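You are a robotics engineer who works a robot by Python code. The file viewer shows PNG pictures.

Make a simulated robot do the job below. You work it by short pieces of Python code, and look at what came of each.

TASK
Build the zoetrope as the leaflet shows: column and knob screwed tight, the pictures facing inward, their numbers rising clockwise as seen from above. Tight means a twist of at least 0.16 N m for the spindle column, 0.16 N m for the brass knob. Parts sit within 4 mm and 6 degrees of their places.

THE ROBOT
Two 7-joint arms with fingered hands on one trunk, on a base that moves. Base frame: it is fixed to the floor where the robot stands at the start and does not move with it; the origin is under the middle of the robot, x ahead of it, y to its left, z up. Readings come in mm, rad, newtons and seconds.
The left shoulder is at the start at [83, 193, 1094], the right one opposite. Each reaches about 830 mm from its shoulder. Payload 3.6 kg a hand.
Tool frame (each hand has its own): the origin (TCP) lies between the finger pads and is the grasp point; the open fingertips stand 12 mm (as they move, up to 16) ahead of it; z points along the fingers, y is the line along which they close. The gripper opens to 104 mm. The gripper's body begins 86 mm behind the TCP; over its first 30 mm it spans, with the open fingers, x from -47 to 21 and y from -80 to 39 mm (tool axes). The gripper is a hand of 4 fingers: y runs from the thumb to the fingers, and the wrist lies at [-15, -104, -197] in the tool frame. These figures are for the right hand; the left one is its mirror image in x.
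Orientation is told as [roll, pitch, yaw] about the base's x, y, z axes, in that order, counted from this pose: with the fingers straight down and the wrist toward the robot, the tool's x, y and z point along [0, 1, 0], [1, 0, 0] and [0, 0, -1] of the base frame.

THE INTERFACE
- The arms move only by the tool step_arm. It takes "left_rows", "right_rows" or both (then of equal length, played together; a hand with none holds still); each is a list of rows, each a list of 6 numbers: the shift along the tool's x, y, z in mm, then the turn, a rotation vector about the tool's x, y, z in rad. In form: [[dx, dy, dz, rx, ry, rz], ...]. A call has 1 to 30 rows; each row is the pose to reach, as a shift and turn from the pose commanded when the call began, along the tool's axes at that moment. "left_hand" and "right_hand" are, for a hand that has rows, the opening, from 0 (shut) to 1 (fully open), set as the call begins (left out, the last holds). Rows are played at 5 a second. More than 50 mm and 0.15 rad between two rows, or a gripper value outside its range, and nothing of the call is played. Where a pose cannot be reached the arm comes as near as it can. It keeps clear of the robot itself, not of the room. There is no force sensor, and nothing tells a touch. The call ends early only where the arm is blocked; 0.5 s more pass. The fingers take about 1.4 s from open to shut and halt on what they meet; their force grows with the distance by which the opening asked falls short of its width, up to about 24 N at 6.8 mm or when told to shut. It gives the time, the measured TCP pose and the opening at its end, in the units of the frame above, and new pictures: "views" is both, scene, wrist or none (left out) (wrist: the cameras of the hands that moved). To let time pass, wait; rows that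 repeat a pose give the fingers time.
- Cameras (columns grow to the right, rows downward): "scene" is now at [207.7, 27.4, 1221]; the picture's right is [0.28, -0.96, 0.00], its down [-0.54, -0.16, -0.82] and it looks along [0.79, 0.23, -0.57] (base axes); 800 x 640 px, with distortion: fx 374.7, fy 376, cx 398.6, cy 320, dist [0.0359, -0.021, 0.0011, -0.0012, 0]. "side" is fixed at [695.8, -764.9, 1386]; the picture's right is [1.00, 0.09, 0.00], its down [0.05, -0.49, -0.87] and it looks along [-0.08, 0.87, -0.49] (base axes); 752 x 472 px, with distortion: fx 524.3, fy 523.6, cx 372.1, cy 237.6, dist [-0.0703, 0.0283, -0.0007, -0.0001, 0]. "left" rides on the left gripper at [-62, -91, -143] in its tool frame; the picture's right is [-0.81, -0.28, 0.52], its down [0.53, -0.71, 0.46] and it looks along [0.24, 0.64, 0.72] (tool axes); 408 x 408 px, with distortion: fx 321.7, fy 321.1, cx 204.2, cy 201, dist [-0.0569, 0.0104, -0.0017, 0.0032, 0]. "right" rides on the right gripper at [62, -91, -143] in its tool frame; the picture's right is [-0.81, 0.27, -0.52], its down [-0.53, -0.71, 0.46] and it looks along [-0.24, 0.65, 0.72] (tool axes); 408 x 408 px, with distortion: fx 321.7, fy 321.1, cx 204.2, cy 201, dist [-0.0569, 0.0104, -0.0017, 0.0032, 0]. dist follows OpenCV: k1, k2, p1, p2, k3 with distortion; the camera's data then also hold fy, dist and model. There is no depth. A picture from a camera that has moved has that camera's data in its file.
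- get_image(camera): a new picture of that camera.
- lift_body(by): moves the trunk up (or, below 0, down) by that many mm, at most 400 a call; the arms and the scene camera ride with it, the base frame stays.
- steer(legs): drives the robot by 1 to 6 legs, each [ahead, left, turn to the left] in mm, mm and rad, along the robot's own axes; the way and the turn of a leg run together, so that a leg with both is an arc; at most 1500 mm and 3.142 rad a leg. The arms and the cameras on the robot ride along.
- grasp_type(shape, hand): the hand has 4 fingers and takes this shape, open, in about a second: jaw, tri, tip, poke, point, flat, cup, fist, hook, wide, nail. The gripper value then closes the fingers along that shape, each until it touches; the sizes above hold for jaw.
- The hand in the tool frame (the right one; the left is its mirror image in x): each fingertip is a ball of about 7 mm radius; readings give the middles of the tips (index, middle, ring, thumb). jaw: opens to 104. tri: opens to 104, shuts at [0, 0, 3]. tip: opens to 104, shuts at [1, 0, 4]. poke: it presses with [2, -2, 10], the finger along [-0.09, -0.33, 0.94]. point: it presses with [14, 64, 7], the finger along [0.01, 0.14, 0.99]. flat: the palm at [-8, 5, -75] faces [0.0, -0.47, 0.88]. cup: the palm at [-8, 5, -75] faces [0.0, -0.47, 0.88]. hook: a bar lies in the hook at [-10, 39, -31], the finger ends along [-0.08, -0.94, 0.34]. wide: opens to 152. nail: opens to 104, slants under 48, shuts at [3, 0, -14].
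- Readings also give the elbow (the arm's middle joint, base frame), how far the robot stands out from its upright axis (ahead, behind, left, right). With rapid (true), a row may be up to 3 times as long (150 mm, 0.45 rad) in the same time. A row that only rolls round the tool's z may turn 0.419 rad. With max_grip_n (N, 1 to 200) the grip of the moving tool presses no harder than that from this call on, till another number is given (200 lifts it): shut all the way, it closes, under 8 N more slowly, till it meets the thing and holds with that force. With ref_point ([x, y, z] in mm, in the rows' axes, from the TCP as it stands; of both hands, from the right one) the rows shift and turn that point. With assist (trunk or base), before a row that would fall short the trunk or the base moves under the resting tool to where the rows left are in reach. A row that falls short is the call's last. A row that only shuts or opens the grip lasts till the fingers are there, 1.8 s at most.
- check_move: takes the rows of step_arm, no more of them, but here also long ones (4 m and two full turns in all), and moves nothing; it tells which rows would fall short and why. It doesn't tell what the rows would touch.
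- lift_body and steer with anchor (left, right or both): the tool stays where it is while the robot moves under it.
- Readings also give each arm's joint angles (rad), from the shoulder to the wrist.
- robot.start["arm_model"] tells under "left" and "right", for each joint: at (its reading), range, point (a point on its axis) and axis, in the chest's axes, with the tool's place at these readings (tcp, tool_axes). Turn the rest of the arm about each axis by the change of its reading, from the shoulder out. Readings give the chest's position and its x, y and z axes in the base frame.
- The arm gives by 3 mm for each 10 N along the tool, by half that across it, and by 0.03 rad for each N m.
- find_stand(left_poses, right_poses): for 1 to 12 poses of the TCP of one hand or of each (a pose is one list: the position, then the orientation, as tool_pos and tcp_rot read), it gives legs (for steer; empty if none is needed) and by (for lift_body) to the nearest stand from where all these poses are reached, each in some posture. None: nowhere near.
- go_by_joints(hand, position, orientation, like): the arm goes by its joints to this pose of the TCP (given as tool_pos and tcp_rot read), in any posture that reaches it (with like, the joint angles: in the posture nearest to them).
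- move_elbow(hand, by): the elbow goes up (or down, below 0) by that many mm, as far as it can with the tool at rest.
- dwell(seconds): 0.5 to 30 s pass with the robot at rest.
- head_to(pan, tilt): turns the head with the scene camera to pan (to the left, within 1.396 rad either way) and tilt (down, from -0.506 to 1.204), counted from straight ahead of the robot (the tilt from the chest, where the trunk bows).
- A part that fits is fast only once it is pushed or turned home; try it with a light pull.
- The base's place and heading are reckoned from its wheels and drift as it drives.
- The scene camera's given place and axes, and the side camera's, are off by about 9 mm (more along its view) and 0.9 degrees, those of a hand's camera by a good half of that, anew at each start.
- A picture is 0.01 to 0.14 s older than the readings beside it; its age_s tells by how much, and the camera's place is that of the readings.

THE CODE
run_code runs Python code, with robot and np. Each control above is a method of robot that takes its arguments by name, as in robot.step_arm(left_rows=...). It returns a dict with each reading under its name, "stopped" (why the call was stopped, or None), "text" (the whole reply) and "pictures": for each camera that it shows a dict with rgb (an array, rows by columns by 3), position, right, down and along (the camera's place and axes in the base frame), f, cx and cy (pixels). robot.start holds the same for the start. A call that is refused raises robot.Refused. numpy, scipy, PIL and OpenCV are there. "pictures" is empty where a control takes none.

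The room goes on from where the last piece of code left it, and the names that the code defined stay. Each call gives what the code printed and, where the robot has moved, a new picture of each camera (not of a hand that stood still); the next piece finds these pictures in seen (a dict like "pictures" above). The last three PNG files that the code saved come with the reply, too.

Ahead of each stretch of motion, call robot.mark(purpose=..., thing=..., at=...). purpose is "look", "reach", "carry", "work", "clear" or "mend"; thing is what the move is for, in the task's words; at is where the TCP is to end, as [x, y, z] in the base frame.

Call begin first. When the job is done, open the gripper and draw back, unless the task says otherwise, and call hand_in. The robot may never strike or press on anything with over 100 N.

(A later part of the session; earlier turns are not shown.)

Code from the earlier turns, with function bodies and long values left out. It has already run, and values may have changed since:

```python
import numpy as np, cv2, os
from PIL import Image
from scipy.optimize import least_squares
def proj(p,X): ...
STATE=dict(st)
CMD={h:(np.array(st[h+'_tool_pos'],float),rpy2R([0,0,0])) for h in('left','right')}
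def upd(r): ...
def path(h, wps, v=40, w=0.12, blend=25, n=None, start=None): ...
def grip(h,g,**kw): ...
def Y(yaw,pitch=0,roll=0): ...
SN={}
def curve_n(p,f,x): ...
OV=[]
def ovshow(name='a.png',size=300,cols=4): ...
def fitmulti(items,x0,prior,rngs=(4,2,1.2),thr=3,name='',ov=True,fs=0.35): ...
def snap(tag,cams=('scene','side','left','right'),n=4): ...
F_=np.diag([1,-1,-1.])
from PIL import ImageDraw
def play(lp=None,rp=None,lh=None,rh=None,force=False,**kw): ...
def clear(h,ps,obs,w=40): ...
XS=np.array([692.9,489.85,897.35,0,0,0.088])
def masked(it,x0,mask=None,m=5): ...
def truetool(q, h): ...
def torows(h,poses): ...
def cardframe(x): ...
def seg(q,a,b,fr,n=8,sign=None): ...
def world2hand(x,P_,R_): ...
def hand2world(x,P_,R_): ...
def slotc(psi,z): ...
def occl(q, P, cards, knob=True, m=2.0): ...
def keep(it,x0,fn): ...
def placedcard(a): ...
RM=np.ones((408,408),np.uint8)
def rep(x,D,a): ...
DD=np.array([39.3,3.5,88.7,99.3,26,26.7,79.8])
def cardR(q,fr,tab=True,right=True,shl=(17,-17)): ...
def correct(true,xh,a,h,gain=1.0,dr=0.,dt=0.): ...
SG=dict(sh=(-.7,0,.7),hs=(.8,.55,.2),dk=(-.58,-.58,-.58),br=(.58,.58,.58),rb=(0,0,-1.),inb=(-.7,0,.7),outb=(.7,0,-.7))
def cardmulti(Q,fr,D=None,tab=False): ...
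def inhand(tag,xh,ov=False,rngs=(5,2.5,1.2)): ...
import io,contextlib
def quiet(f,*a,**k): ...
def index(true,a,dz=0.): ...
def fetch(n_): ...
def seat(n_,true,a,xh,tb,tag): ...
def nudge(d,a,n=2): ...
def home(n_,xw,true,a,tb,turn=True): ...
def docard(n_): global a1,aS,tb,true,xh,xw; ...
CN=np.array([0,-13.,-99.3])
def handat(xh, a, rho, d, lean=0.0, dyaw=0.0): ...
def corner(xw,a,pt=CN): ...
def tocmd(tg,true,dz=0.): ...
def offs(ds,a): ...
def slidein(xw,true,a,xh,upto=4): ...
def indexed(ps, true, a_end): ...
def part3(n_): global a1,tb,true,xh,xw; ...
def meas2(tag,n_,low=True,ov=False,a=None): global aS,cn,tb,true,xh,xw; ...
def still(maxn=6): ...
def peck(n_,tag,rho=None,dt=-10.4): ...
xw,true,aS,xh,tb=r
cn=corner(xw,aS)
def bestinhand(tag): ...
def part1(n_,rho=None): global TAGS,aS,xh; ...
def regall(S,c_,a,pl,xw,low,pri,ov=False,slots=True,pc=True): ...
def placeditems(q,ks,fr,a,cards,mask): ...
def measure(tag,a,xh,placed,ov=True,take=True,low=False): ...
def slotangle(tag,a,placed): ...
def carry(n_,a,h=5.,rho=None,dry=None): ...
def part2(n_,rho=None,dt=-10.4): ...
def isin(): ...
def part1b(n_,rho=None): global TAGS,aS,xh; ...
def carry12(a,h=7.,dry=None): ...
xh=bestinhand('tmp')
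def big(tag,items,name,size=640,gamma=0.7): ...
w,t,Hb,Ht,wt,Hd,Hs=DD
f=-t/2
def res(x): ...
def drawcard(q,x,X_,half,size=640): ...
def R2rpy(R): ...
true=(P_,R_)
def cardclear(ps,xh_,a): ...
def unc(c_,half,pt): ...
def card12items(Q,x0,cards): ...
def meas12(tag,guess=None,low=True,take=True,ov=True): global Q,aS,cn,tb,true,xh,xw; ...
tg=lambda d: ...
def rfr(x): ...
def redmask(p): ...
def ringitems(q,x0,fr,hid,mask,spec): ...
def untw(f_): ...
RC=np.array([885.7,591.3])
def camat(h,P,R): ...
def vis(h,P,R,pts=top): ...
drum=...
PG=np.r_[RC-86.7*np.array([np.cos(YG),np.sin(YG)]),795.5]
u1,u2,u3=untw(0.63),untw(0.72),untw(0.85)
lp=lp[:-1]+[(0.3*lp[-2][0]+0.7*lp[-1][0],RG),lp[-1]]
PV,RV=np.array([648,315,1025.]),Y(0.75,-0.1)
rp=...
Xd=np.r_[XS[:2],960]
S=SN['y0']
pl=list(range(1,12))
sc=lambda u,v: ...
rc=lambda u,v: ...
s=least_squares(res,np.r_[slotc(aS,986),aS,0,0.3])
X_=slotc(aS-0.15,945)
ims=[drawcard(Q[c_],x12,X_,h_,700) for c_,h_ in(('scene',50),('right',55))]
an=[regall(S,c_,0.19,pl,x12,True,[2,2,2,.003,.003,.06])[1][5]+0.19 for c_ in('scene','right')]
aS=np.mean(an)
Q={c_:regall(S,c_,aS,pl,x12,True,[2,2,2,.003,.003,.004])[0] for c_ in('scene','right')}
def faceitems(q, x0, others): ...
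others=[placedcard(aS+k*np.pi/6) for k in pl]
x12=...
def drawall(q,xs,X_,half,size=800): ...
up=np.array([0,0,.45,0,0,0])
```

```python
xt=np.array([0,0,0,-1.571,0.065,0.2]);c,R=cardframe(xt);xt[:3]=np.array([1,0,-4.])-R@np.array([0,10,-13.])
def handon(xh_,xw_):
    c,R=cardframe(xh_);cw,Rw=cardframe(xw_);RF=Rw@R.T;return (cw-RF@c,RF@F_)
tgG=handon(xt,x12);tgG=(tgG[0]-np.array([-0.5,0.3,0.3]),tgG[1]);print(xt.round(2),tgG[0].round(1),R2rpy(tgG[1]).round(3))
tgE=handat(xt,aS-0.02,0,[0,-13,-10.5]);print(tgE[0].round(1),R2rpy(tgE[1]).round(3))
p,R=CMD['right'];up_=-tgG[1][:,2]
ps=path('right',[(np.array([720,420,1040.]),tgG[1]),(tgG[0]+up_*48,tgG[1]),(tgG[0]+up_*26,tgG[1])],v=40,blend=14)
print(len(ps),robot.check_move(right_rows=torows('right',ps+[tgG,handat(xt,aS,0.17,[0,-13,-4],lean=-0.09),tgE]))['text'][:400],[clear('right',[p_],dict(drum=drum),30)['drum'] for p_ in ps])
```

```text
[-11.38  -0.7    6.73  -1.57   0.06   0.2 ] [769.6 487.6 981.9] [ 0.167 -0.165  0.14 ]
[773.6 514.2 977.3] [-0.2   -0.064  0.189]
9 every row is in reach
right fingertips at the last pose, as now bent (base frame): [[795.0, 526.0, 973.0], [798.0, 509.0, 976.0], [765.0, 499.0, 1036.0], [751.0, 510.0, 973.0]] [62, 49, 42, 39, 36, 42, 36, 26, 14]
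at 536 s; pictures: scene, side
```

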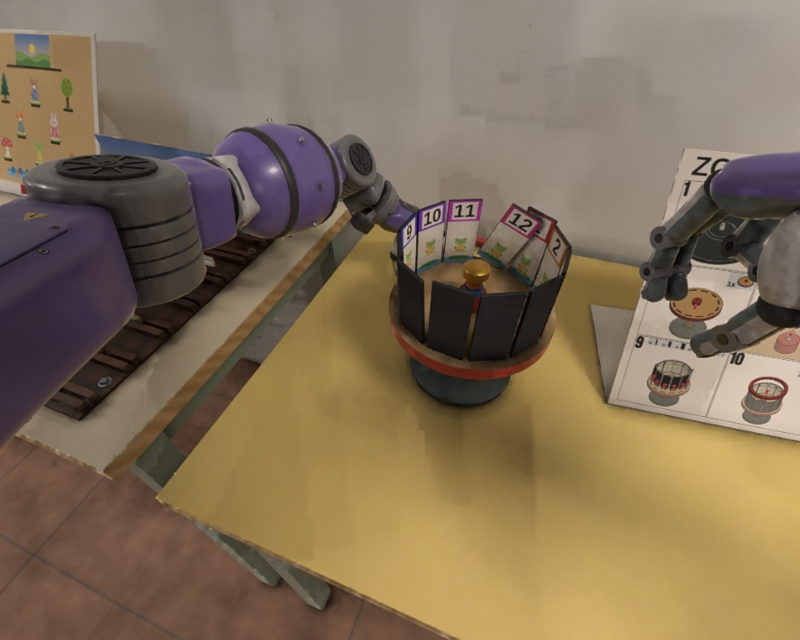

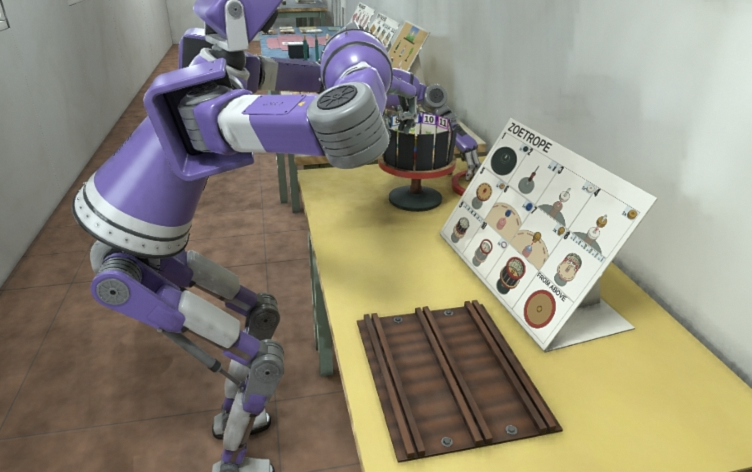

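```python
robot.mark(purpose='mend',thing='card 12',at=[float(x) for x in tgG[0]])
r=upd(robot.grasp_type(shape='tip',hand='right'));print(STATE['right_fingertips'],STATE['right_width'])
play(rp=ps,rh=0.22,max_grip_n=10);print(STATE['right_fingertips']);still();snap('y1',('scene','right','side'),5)
def measT(tag,x0,take=True,ov=True,lean1=0.065):
    global aS,Q,true,xw,cn,xh
    if take: still();snap(tag,('scene','right','side'),5)
    S=SN[tag];b=io.StringIO();pl=list(range(1,12));use=[k for k in pl]
    with contextlib.redirect_stdout(b):
        for it in range(3):
            an=regall(S,'scene',aS,pl,x0,True,[2,2,2,.003,.003,.06])[1][5];aS+=an
            if abs(an)<0.008: break
        Q={c_:regall(S,c_,aS,pl,x0,True,[2,2,2,.003,.003,.005],ov=ov)[0] for c_ in('scene','right')}
    print([l for l in b.getvalue().split('\n') if l.startswith('reg')][-2:])
    for c_ in Q: Q[c_]['cam']=c_
    true=truetool(Q['right'],'right');oth=[placedcard(aS+k*np.pi/6) for k in range(1,11)]
    w,t,Hb,Ht,wt,Hd,Hs=DD;f=-t/2
    def items(x):
        its=[]
        for c_,q in Q.items():
            H=lambda y0,y1,z,n,s:seg(q,(f,y0,-z),(f,y1,-z),cardframe,n)+(SG[s],)
            V=lambda y,z0,z1,n,s:seg(q,(f,y,-z0),(f,y,-z1),cardframe,n)+(SG[s],)
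            its+=[H(17,-17,Hb,14,'sh'),H(18.6,16.5,Hs,2,'hs'),H(-16.5,-18.6,Hs,2,'hs'),V(w/2,82,86,2,'inb'),V(-w/2,82,86,2,'outb')]
            if c_=='right': its+=[V(w/2,32,77,14,'br')]
            if c_=='scene': its+=[H(-4,-18,Hd,6,'dk'),seg(q,(f,-16.2,-5),(f,-16.2,-22),cardframe,5)+(SG['dk'],)]
        return [i for i in [keep(i,x,lambda q,P:occl(q,P,oth,m=1.2)&(P[:,2]>897.8)) for i in its] if i]
    x=fitmulti(items(x0),x0,[2,2,2,.04,.04,.04],rngs=(3,2),name='card0',ov=False);xw=fitmulti(items(x),x,[1,1,1,.03,.03,.03],rngs=(2,1.2),name='card',ov=ov)
    cn=corner(xw,aS);xh=world2hand(xw,*true)
    print('  disc %.4f'%aS,'yaw %.3f'%(xw[3]-aS),'corner',cn.round(2),'left corner',corner(xw,aS,CN*[1,-1,1]).round(2),'xh',xh.round(3),'off',(true[0]-CMD['right'][0]).round(2))
    if ov: ovshow('a.png',500,2)
OV.clear();measT('y1',x12,take=False)
```

```text
[[0.9, 57.7, 2.0], [-8.4, -3.4, -44.4], [-25.1, -6.9, -56.1], [-1.1, -58.6, 1.6]] 103.2
right pos [ 765.6  482.6 1007.9] rpy [ 0.168 -0.167  0.142] err [-0.4 -0.2  0.7] [ 0.001 -0.002  0.002] w 22.4 q [ 2.28  0.32 -1.52  1.69  0.91 -1.48  1.61]
[[0.4, 18.1, 3.6], [-9.1, -3.1, -46.6], [-24.7, -6.9, -54.5], [0.2, -20.3, 2.5]]
['reg scene [-0.182 -0.023 -0.593 -0.001 -0.001 -0.   ] +- [0.377 0.18  0.425 0.003 0.003 0.003] inl 125/154 md 0.14', 'reg right [ 0.124 -0.437 -0.688 -0.    -0.001  0.011] +- [0.372 0.293 0.847 0.005 0.006 0.004] inl 28/34 md 0.15']
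card0 [767.051 475.077 988.529   0.159  -0.135   0.361] +- [0.725 0.315 0.43  0.009 0.006 0.006] inl 63/65 md 0.17
card [767.058 475.123 988.501   0.159  -0.135   0.36 ] +- [0.685 0.32  0.43  0.008 0.006 0.006] inl 64/68 md 0.17
  disc 0.1944 yaw -0.036 corner [-0.12 -6.43 -5.47] left corner [-0.49 17.93  3.61] xh [-10.447   2.724 -18.324  -1.549   0.035   0.196] off [-0.47 -0.56  1.28]
at 539 s; pictures: scene, right, side, a.png
```

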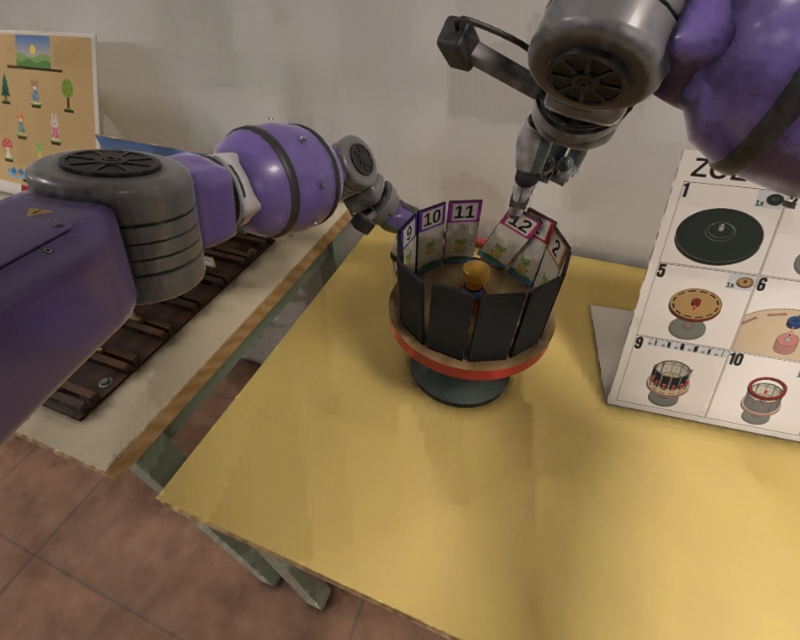

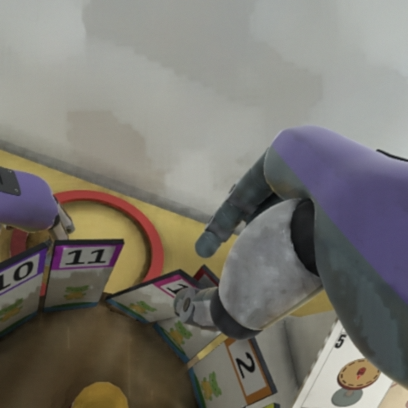

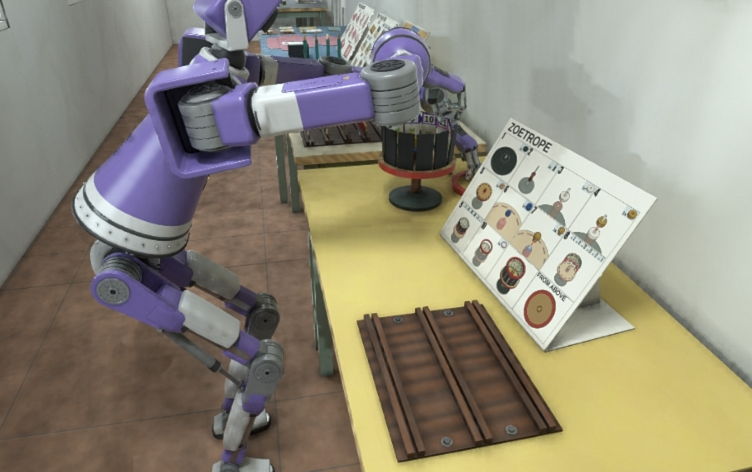

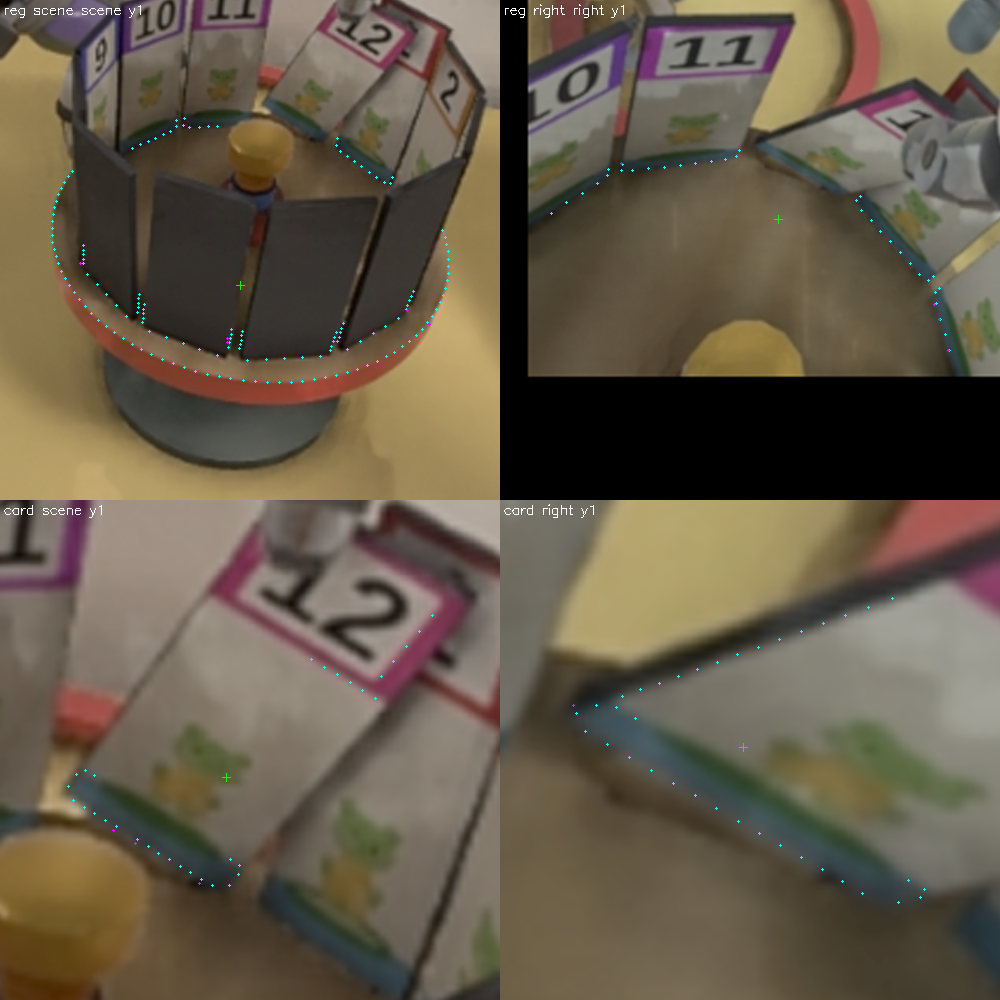

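```python
xm=(xw+x12)/2;tg=tocmd(handon(xt,xm),true);p,R=CMD['right'];print(np.round(torows('right',[tg]),3))
play(rp=[(p+(tg[0]-p)*f_,tg[1]) for f_ in(0.35,0.8,1)]);still();snap('y2',('scene','right','side'),4);print(STATE['right_fingertips'])
OV.clear();measT('y2',xm,take=False,ov=False)
big('y2',[('scene',slotc(aS-0.15,955),50),('right',slotc(aS-0.15,955),75)],'b.png',size=600)
```

```text
[[ 0.805 -1.741 26.118 -0.014 -0.002 -0.015]]
right pos [767.7 488.9 981.5] rpy [ 0.166 -0.182  0.151] err [-0.1  0.7 -0.2] [ 0.003  0.001 -0.001] w 21.7 q [ 2.23  0.3  -1.55  1.69  0.84 -1.45  1.63]
[[0.4, 18.1, 3.6], [-9.1, -3.1, -46.6], [-24.7, -6.9, -54.5], [0.2, -20.3, 2.5]]
['reg scene [-0.028  0.03  -0.697 -0.002 -0.001 -0.   ] +- [0.373 0.179 0.437 0.003 0.003 0.003] inl 122/154 md 0.15', 'reg right [ 0.215  0.473 -0.89  -0.    -0.001  0.009] +- [0.352 0.3   0.808 0.005 0.006 0.004] inl 28/35 md 0.18']
card0 [766.774 474.803 988.641   0.16   -0.138   0.363] +- [0.803 0.348 0.471 0.008 0.006 0.006] inl 61/66 md 0.17
card [766.73  474.809 988.609   0.16   -0.138   0.363] +- [0.754 0.359 0.466 0.008 0.006 0.006] inl 63/69 md 0.18
  disc 0.1949 yaw -0.035 corner [-0.25 -6.43 -5.26] left corner [-0.66 17.9   3.89] xh [-11.37    1.493   8.707  -1.56    0.045   0.2  ] off [-0.18 -0.48  0.62]
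scene (458, 180, 558, 280) 6.0
right (108, 200, 258, 350) 4.0
at 540 s; pictures: scene, right, side, b.png
```

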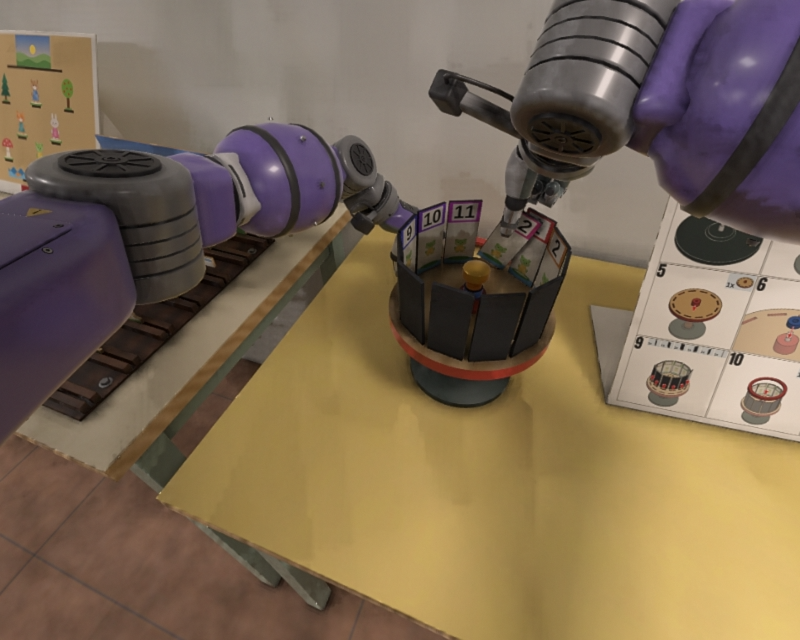

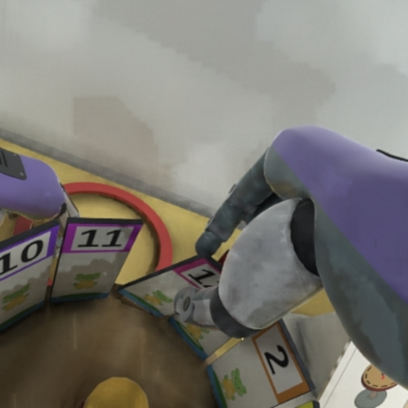

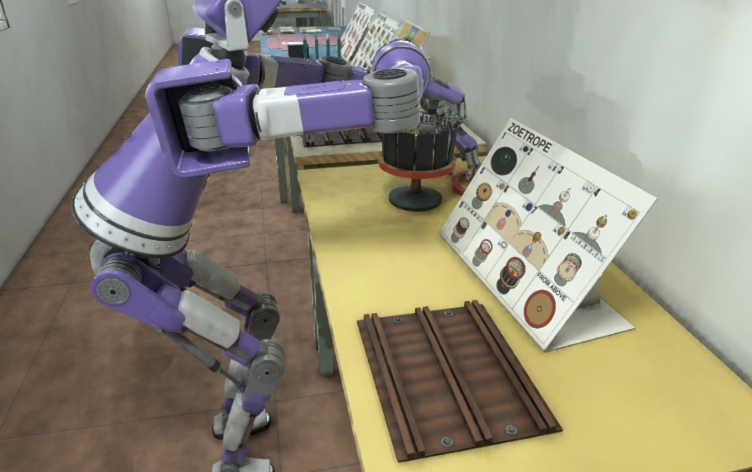

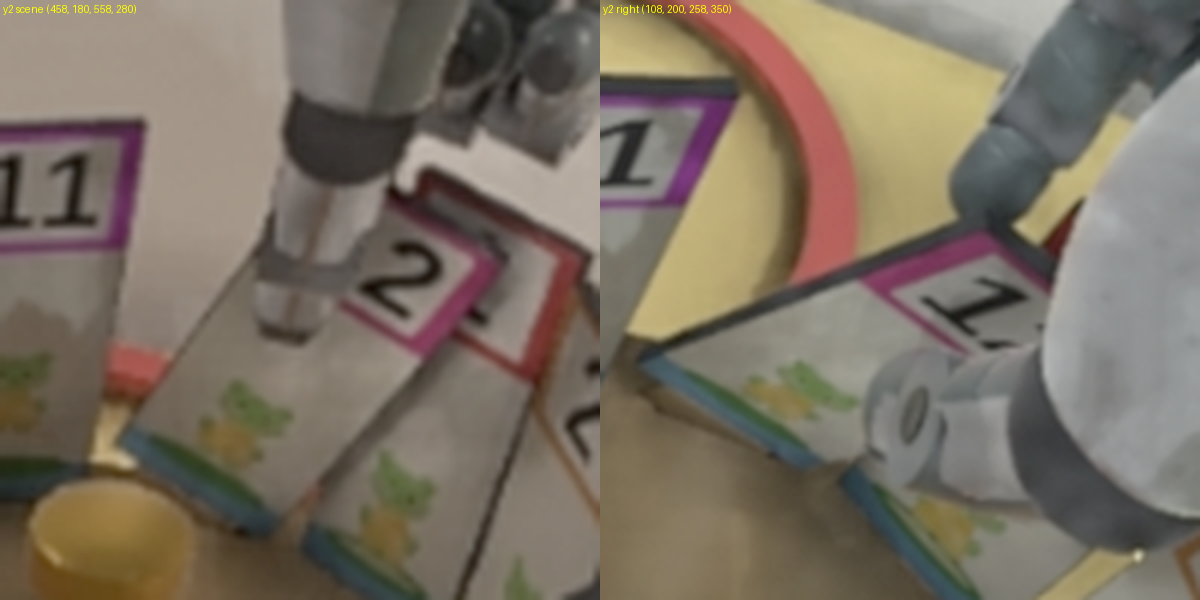

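```python
grip('right',0,max_grip_n=12);print(STATE['right_fingertips'])
OV.clear();measT('y3',xw,ov=True)
big('y3',[('scene',slotc(aS-0.15,955),50),('right',slotc(aS-0.15,955),75)],'b.png',size=600)
```

```text
right pos [767.9 488.8 981.7] rpy [ 0.166 -0.182  0.149] err [0.1 0.6 0. ] [ 0.003  0.    -0.003] w 0.0 q [ 2.23  0.31 -1.55  1.69  0.84 -1.45  1.63]
[[3.2, 4.4, 4.7], [-9.5, -3.8, -49.2], [-25.2, -7.0, -57.4], [1.5, -7.6, 2.7]]
['reg scene [-0.122  0.206 -0.486  0.004 -0.007 -0.   ] +- [0.403 0.193 0.45  0.003 0.003 0.003] inl 116/137 md 0.16', 'reg right [ 0.266  0.955 -2.464  0.    -0.037  0.   ] +- [0.344 0.277 1.26  0.005 0.019 0.004] inl 29/33 md 0.18']
card0 [767.76  478.454 988.093   0.234  -0.142   0.364] +- [0.714 0.294 0.43  0.009 0.005 0.006] inl 64/69 md 0.12
card [767.446 478.387 988.372   0.231  -0.143   0.365] +- [0.666 0.292 0.423 0.009 0.005 0.005] inl 59/63 md 0.10
  disc 0.2507 yaw -0.020 corner [-0.27 -6.62 -5.39] left corner [-1.12 17.69  3.78] xh [-7.428  3.607  9.008 -1.49   0.016  0.206] off [ 3.   -0.36 -0.29]
scene (454, 179, 554, 279) 6.0
right (101, 197, 251, 347) 4.0
at 541 s; pictures: scene, right, side, a.png, b.png
```

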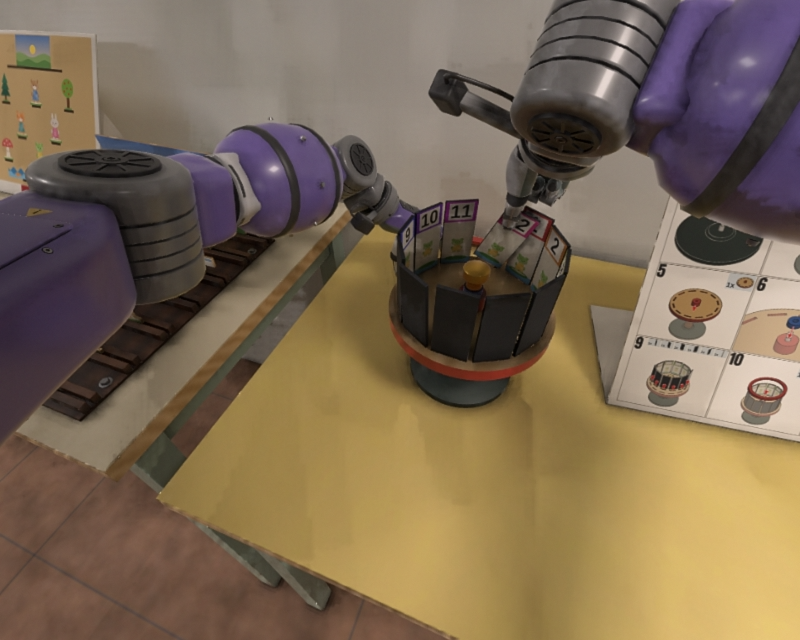

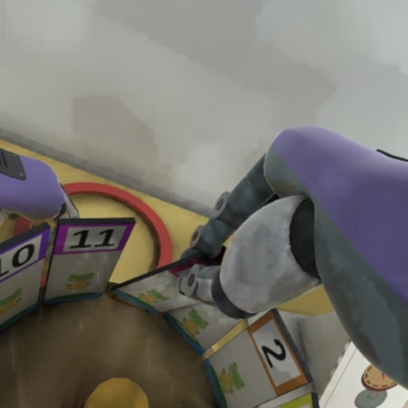

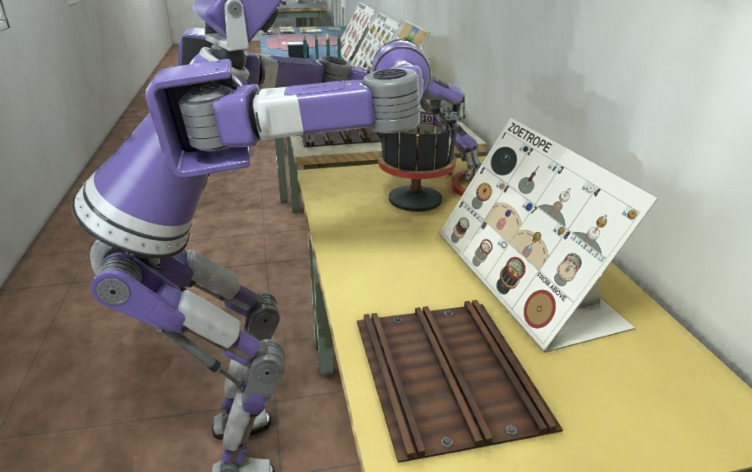

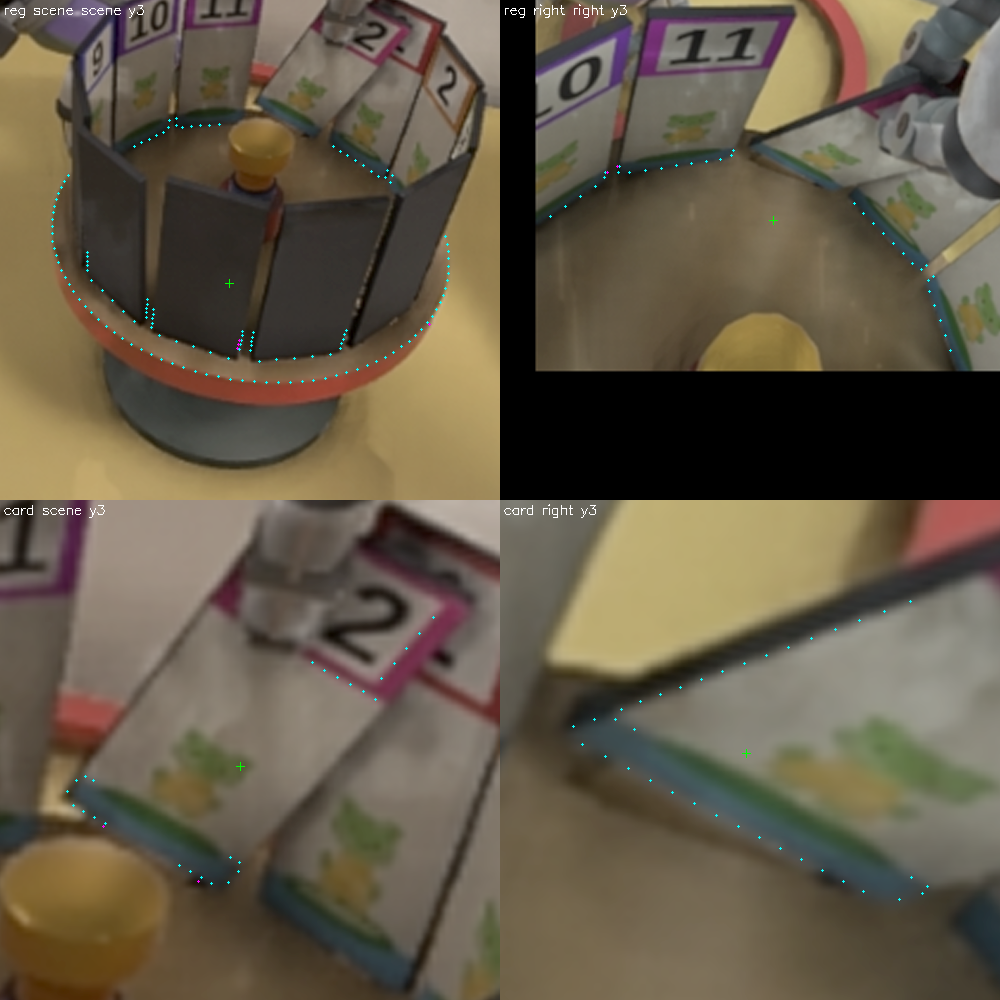

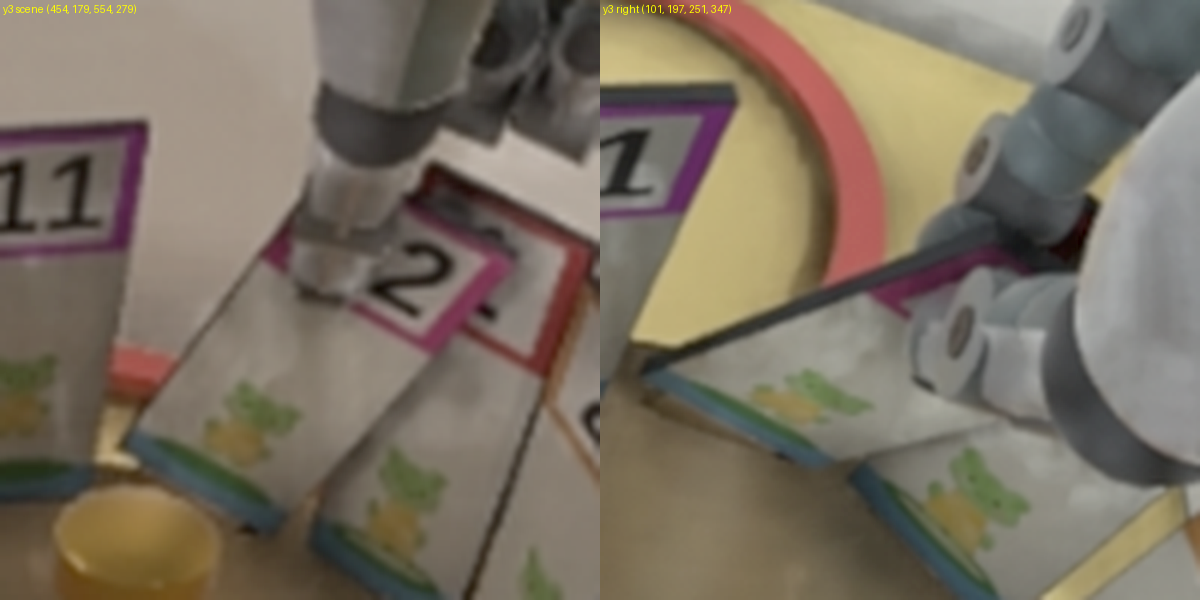

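```python
true=(CMD['right'][0]+np.array([-0.2,-0.4,0.5]),CMD['right'][1]);xh=world2hand(xw,*true);print(xh.round(3));y0=xw[3]-aS
seq=[(-7.2,-5.3,0.345,-0.13),(-8.8,-5.2,0.30,-0.118),(-11.0,-4.8,0.235,-0.105),(-12.4,-4.0,0.175,-0.09)]
ps=[tocmd(handat(xh,aS,r,[-0.1,y,h_],lean=le,dyaw=y0*0.5),true) for y,h_,r,le in seq];print(np.round(torows('right',ps),3))
play(rp=ps);print(STATE['right_fingertips']);xg=hand2world(xh,CMD['right'][0]+np.array([-0.2,-0.4,0.5]),CMD['right'][1])
OV.clear();measT('y4',xg,ov=True);print(xg.round(3))
big('y4',[('scene',slotc(aS-0.1,945),50),('right',slotc(aS-0.1,945),75)],'b.png',size=600)
```

```text
[-8.126  0.403  7.81  -1.5    0.05   0.216]
[[ 1.231  1.439 -0.037  0.013 -0.019 -0.009]
 [ 3.878  2.372 -0.129  0.022 -0.065 -0.01 ]
 [ 7.798  3.348 -0.184  0.03  -0.13  -0.013]
 [12.08   4.515 -0.175  0.04  -0.191 -0.016]]
right pos [769.6 500.8 984.1] rpy [-0.03  -0.141  0.17 ] err [-0.4  0.2 -0.5] [ 0.001  0.002 -0.002] w 0.0 q [ 2.28  0.15 -1.58  1.48  0.93 -1.55  1.47]
[[1.6, 5.4, 4.2], [-9.4, -2.6, -57.8], [-25.4, -3.4, -65.2], [0.0, -8.1, 3.0]]
['reg scene [-0.051 -0.189 -0.54  -0.003 -0.     0.   ] +- [0.379 0.167 0.408 0.003 0.002 0.002] inl 113/139 md 0.12', 'reg right [ 0.921 -1.27  -2.083  0.    -0.002  0.005] +- [0.516 0.247 1.021 0.005 0.007 0.004] inl 29/34 md 0.22']
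card0 [768.469 489.898 992.928   0.235  -0.103   0.208] +- [0.54  0.271 0.314 0.008 0.005 0.005] inl 60/63 md 0.10
card [768.459 489.896 992.95    0.235  -0.103   0.208] +- [0.53  0.274 0.306 0.008 0.005 0.005] inl 61/64 md 0.10
  disc 0.2400 yaw -0.005 corner [ -0.29 -10.14  -3.71] left corner [-0.71 15.3   1.64] xh [-11.78    1.39    6.818  -1.5     0.034   0.248] off [-1.07  1.13  1.48]
[769.592 492.146 992.992   0.241  -0.09    0.175]
scene (450, 185, 550, 285) 6.0
right (95, 208, 245, 358) 4.0
at 543 s; pictures: scene, right, side, a.png, b.png
```

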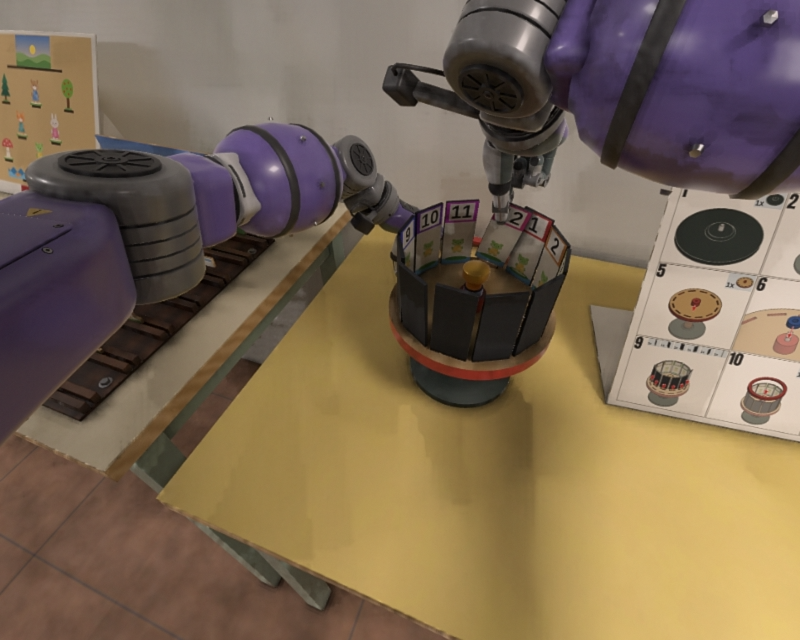

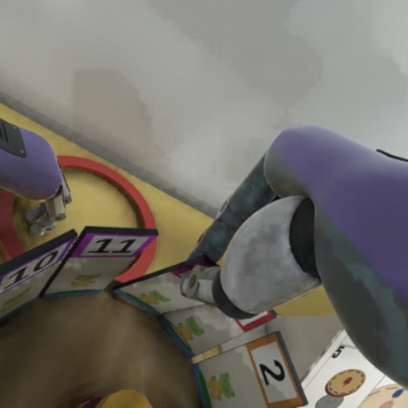

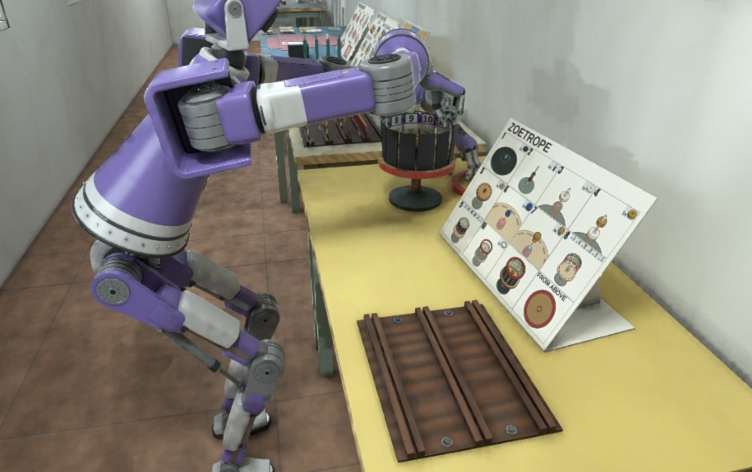

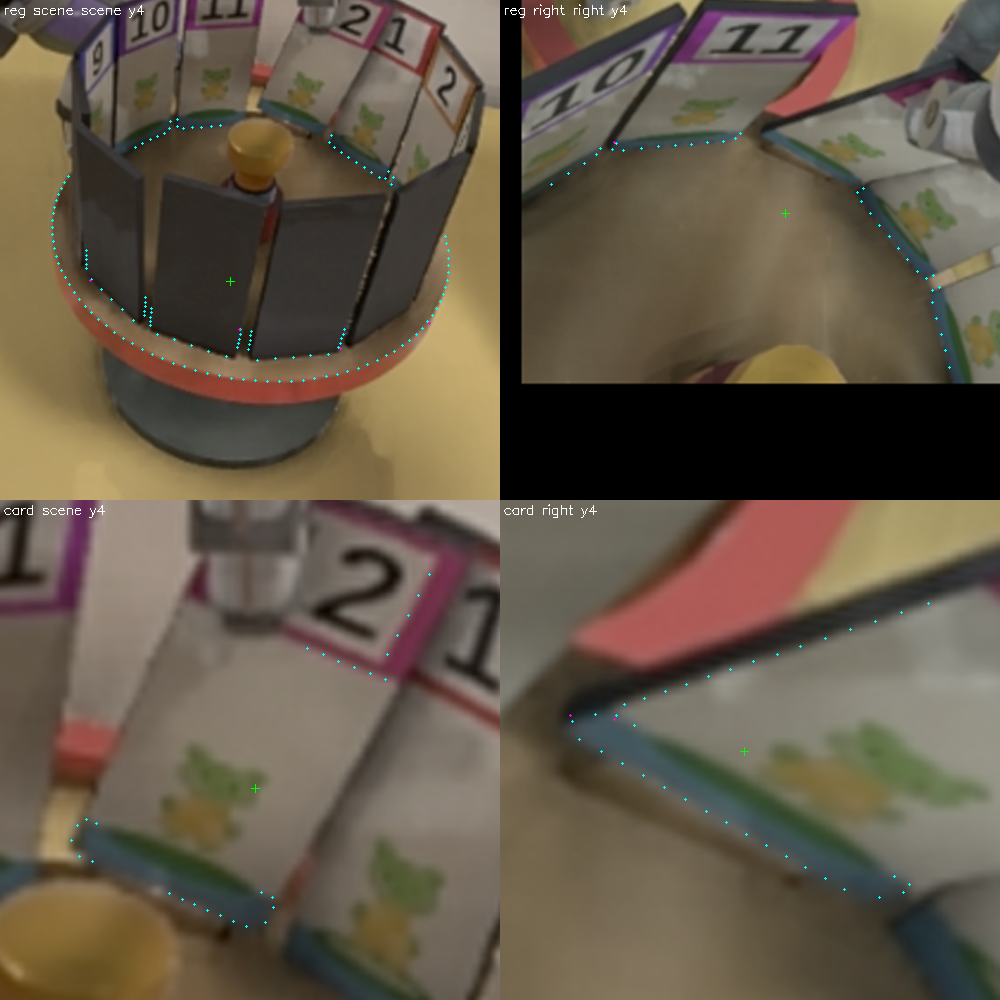

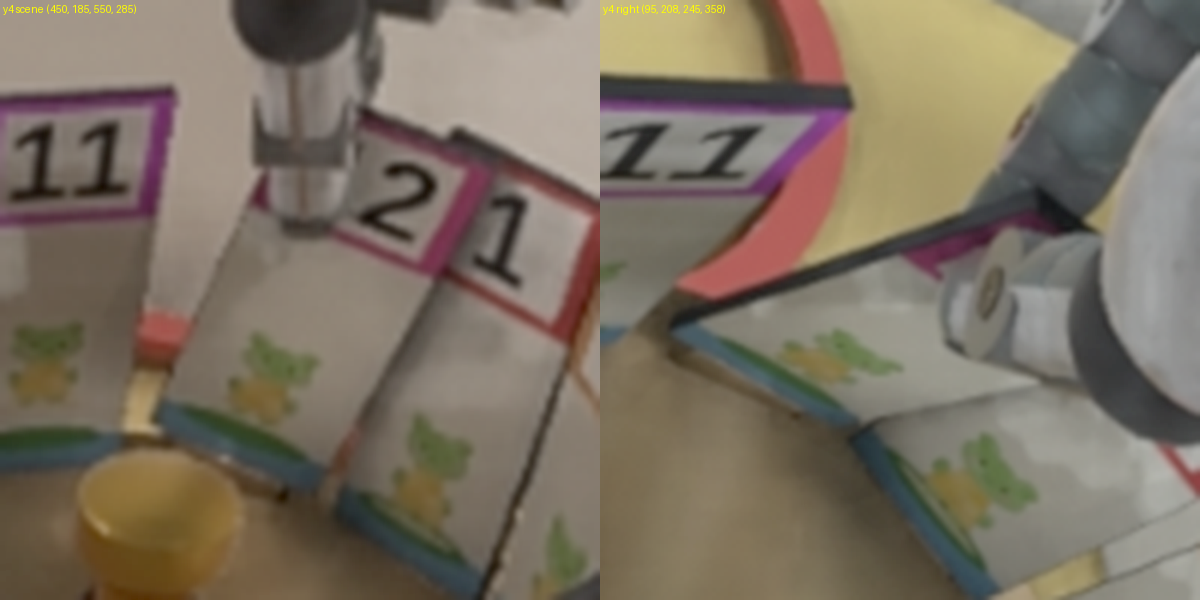

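```python
seq=[(-12.0,-3.7,0.19,-0.10),(-13.8,-3.4,0.155,-0.095),(-14.6,-3.6,0.115,-0.085),(-15.0,-5.0,0.06,-0.065)]
ps=[tocmd(handat(xh,aS,r,[-0.2,y,h_],lean=le,dyaw=min(0,y+13)/84),true) for y,h_,r,le in seq];off_=true[0]-CMD['right'][0];Ro_=true[1]@CMD['right'][1].T
play(rp=ps);print(STATE['right_fingertips']);xg=hand2world(xh,CMD['right'][0]+off_,Ro_@CMD['right'][1]);aS-=0.015
OV.clear();measT('y5',xg,ov=True);print(xg.round(3))
big('y5',[('scene',slotc(aS-0.1,945),50),('right',slotc(aS-0.1,945),75)],'b.png',size=600)
```

```text
right pos [770.9 510.4 984.7] rpy [-0.181 -0.115  0.154] err [-0.9  0.3  2.8] [ 0.002 -0.001 -0.006] w 0.0 q [ 2.32  0.   -1.63  1.29  0.99 -1.62  1.36]
[[1.6, 5.4, 4.2], [-9.4, -2.6, -57.8], [-25.4, -3.4, -65.2], [0.0, -8.1, 3.0]]
['reg scene [ 0.123  0.101 -0.122 -0.011  0.02  -0.   ] +- [0.406 0.186 0.426 0.003 0.003 0.002] inl 117/154 md 0.13', 'reg right [-0.532 -0.592 -1.71   0.    -0.     0.007] +- [0.823 0.5   1.323 0.005 0.005 0.005] inl 26/33 md 0.18']
card0 [771.09  498.896 994.954   0.215  -0.054   0.109] +- [0.486 0.29  0.283 0.007 0.005 0.006] inl 57/59 md 0.07
card [771.145 498.868 994.945   0.215  -0.053   0.109] +- [0.474 0.288 0.277 0.008 0.005 0.005] inl 59/61 md 0.10
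  disc 0.2247 yaw -0.010 corner [ -0.41 -10.79  -2.39] left corner [-0.31 15.06  0.44] xh [-12.79    1.145   6.54   -1.493   0.048   0.298] off [-0.26  0.33  4.46]
[770.034 500.666 992.041   0.217  -0.064   0.06 ]
scene (451, 186, 551, 286) 6.0
right (99, 214, 249, 364) 4.0
at 544 s; pictures: scene, right, side, a.png, b.png
```

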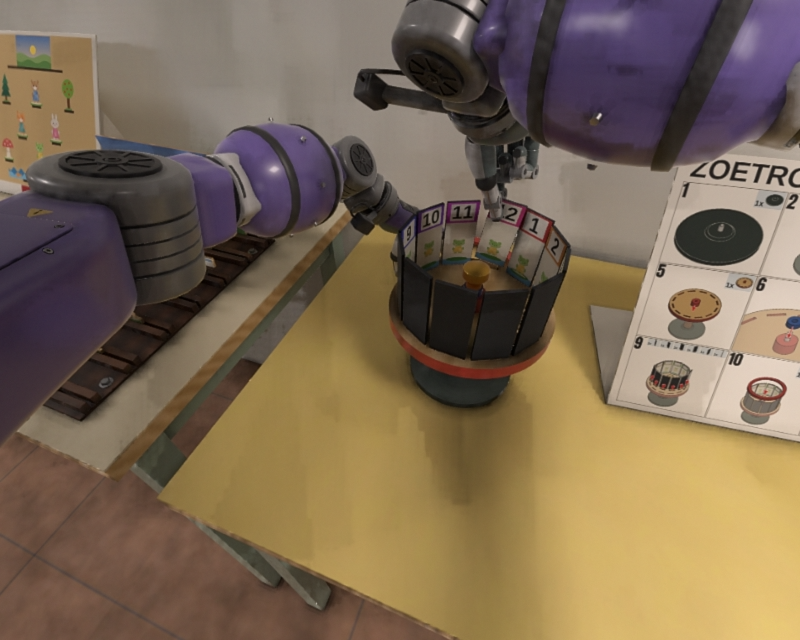

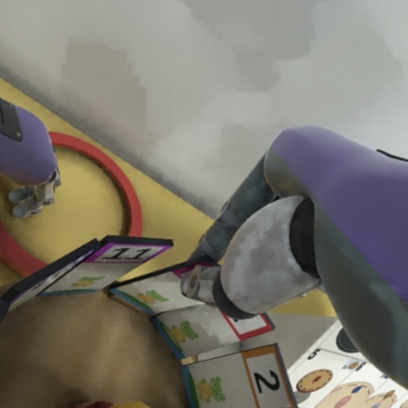

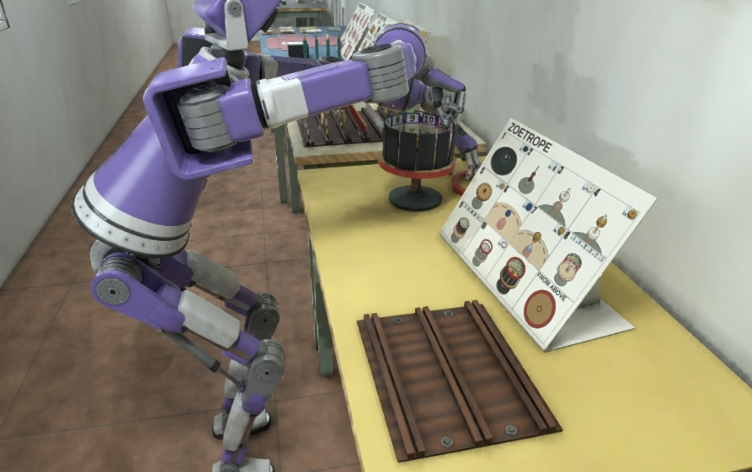

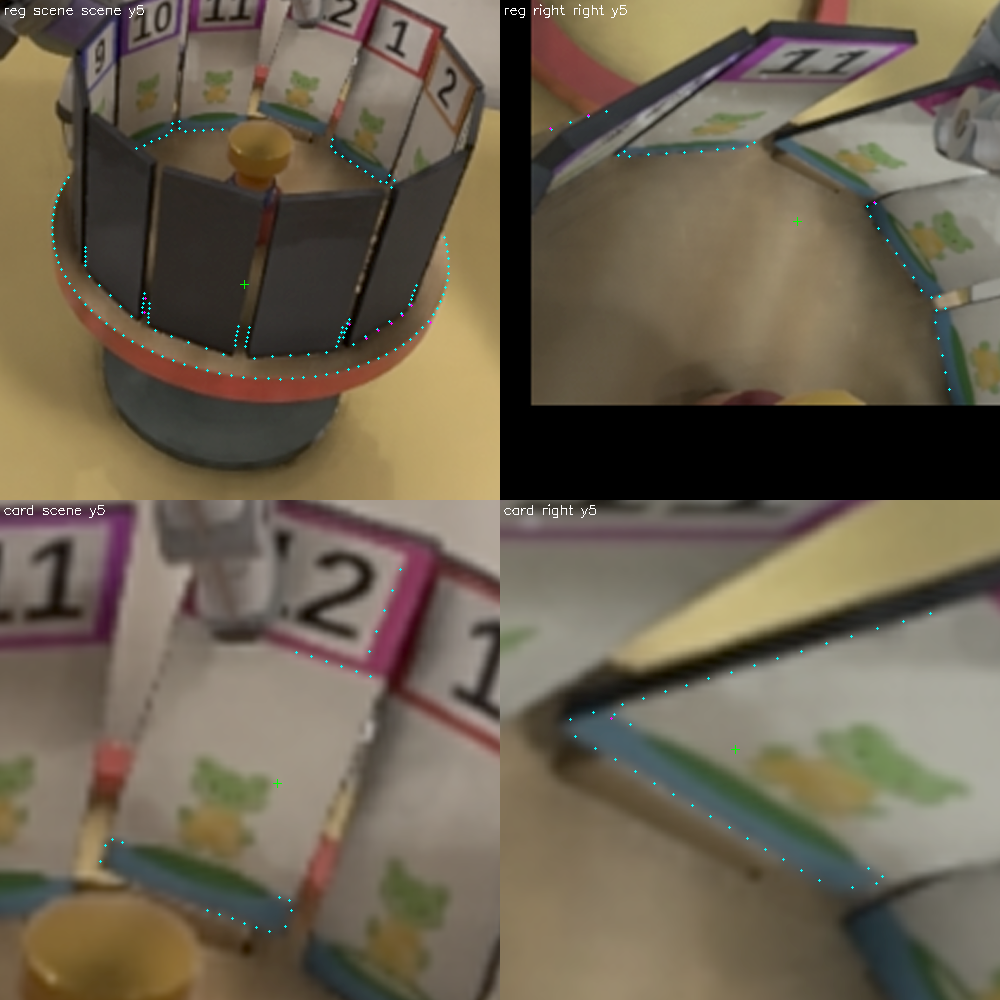

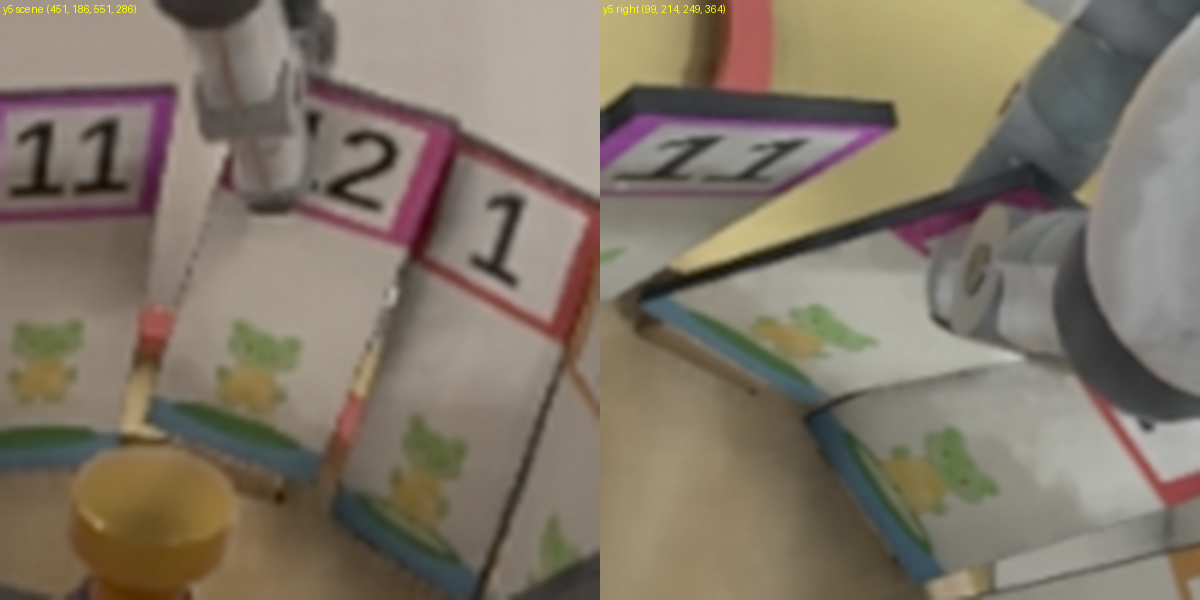

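```python
seq=[(-10.8,-2.2,0.115,-0.075),(-11.3,-2.1,0.13,-0.11),(-13.0,-2.1,0.13,-0.115),(-14.3,-2.1,0.13,-0.115)]
ps=[tocmd(handat(xh,aS,r,[-0.3,y,h_],lean=le,dyaw=0),true,dz=3.3) for y,h_,r,le in seq];off_=true[0]-CMD['right'][0]-np.array([0,0,3.3]);Ro_=true[1]@CMD['right'][1].T;print(np.round(torows('right',ps),3))
play(rp=ps);print(STATE['right_fingertips']);xg=hand2world(xh,CMD['right'][0]+off_,Ro_@CMD['right'][1]);aS-=0.008
OV.clear();measT('y6',xg,ov=False);print(xg.round(3))
big('y6',[('scene',slotc(aS-0.1,935),40),('right',slotc(aS-0.1,935),60)],'b.png',size=600)
```

```text
[[-1.345 -1.571 -3.504 -0.023  0.008 -0.005]
 [-3.465 -4.633 -3.539 -0.056  0.025  0.001]
 [-5.162 -4.981 -3.226 -0.061  0.025  0.002]
 [-6.436 -4.898 -2.981 -0.061  0.025  0.002]]
right pos [766.9 503.  986.6] rpy [-0.159 -0.175  0.165] err [-0.6 -0.6  1.1] [-0.    -0.001 -0.003] w 0.0 q [ 2.32  0.05 -1.64  1.41  0.94 -1.62  1.44]
[[1.6, 5.4, 4.2], [-9.4, -2.6, -57.8], [-25.4, -3.4, -65.2], [1.3, -7.7, 4.0]]
['reg scene [-0.199  0.025 -0.239 -0.004  0.002 -0.   ] +- [0.399 0.181 0.42  0.003 0.003 0.003] inl 117/154 md 0.16', 'reg right [ 0.747 -1.467 -1.308 -0.    -0.001  0.005] +- [1.2   0.628 1.692 0.005 0.006 0.006] inl 25/28 md 0.22']
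card0 [765.73  492.717 994.991   0.199  -0.118   0.111] +- [0.464 0.261 0.287 0.007 0.005 0.005] inl 65/66 md 0.10
card [765.737 492.711 995.      0.199  -0.118   0.111] +- [0.472 0.276 0.29  0.007 0.005 0.005] inl 65/66 md 0.10
  disc 0.1692 yaw 0.029 corner [  0.14 -11.04  -1.78] left corner [-0.96 14.78  1.07] xh [-12.143   1.112   5.628  -1.524   0.049   0.276] off [-1.17  0.48  2.37]
[766.471 492.024 994.744   0.225  -0.115   0.129]
scene (463, 204, 543, 284) 7.5
right (102, 231, 222, 351) 5.0
at 545 s; pictures: scene, right, side, b.png
```

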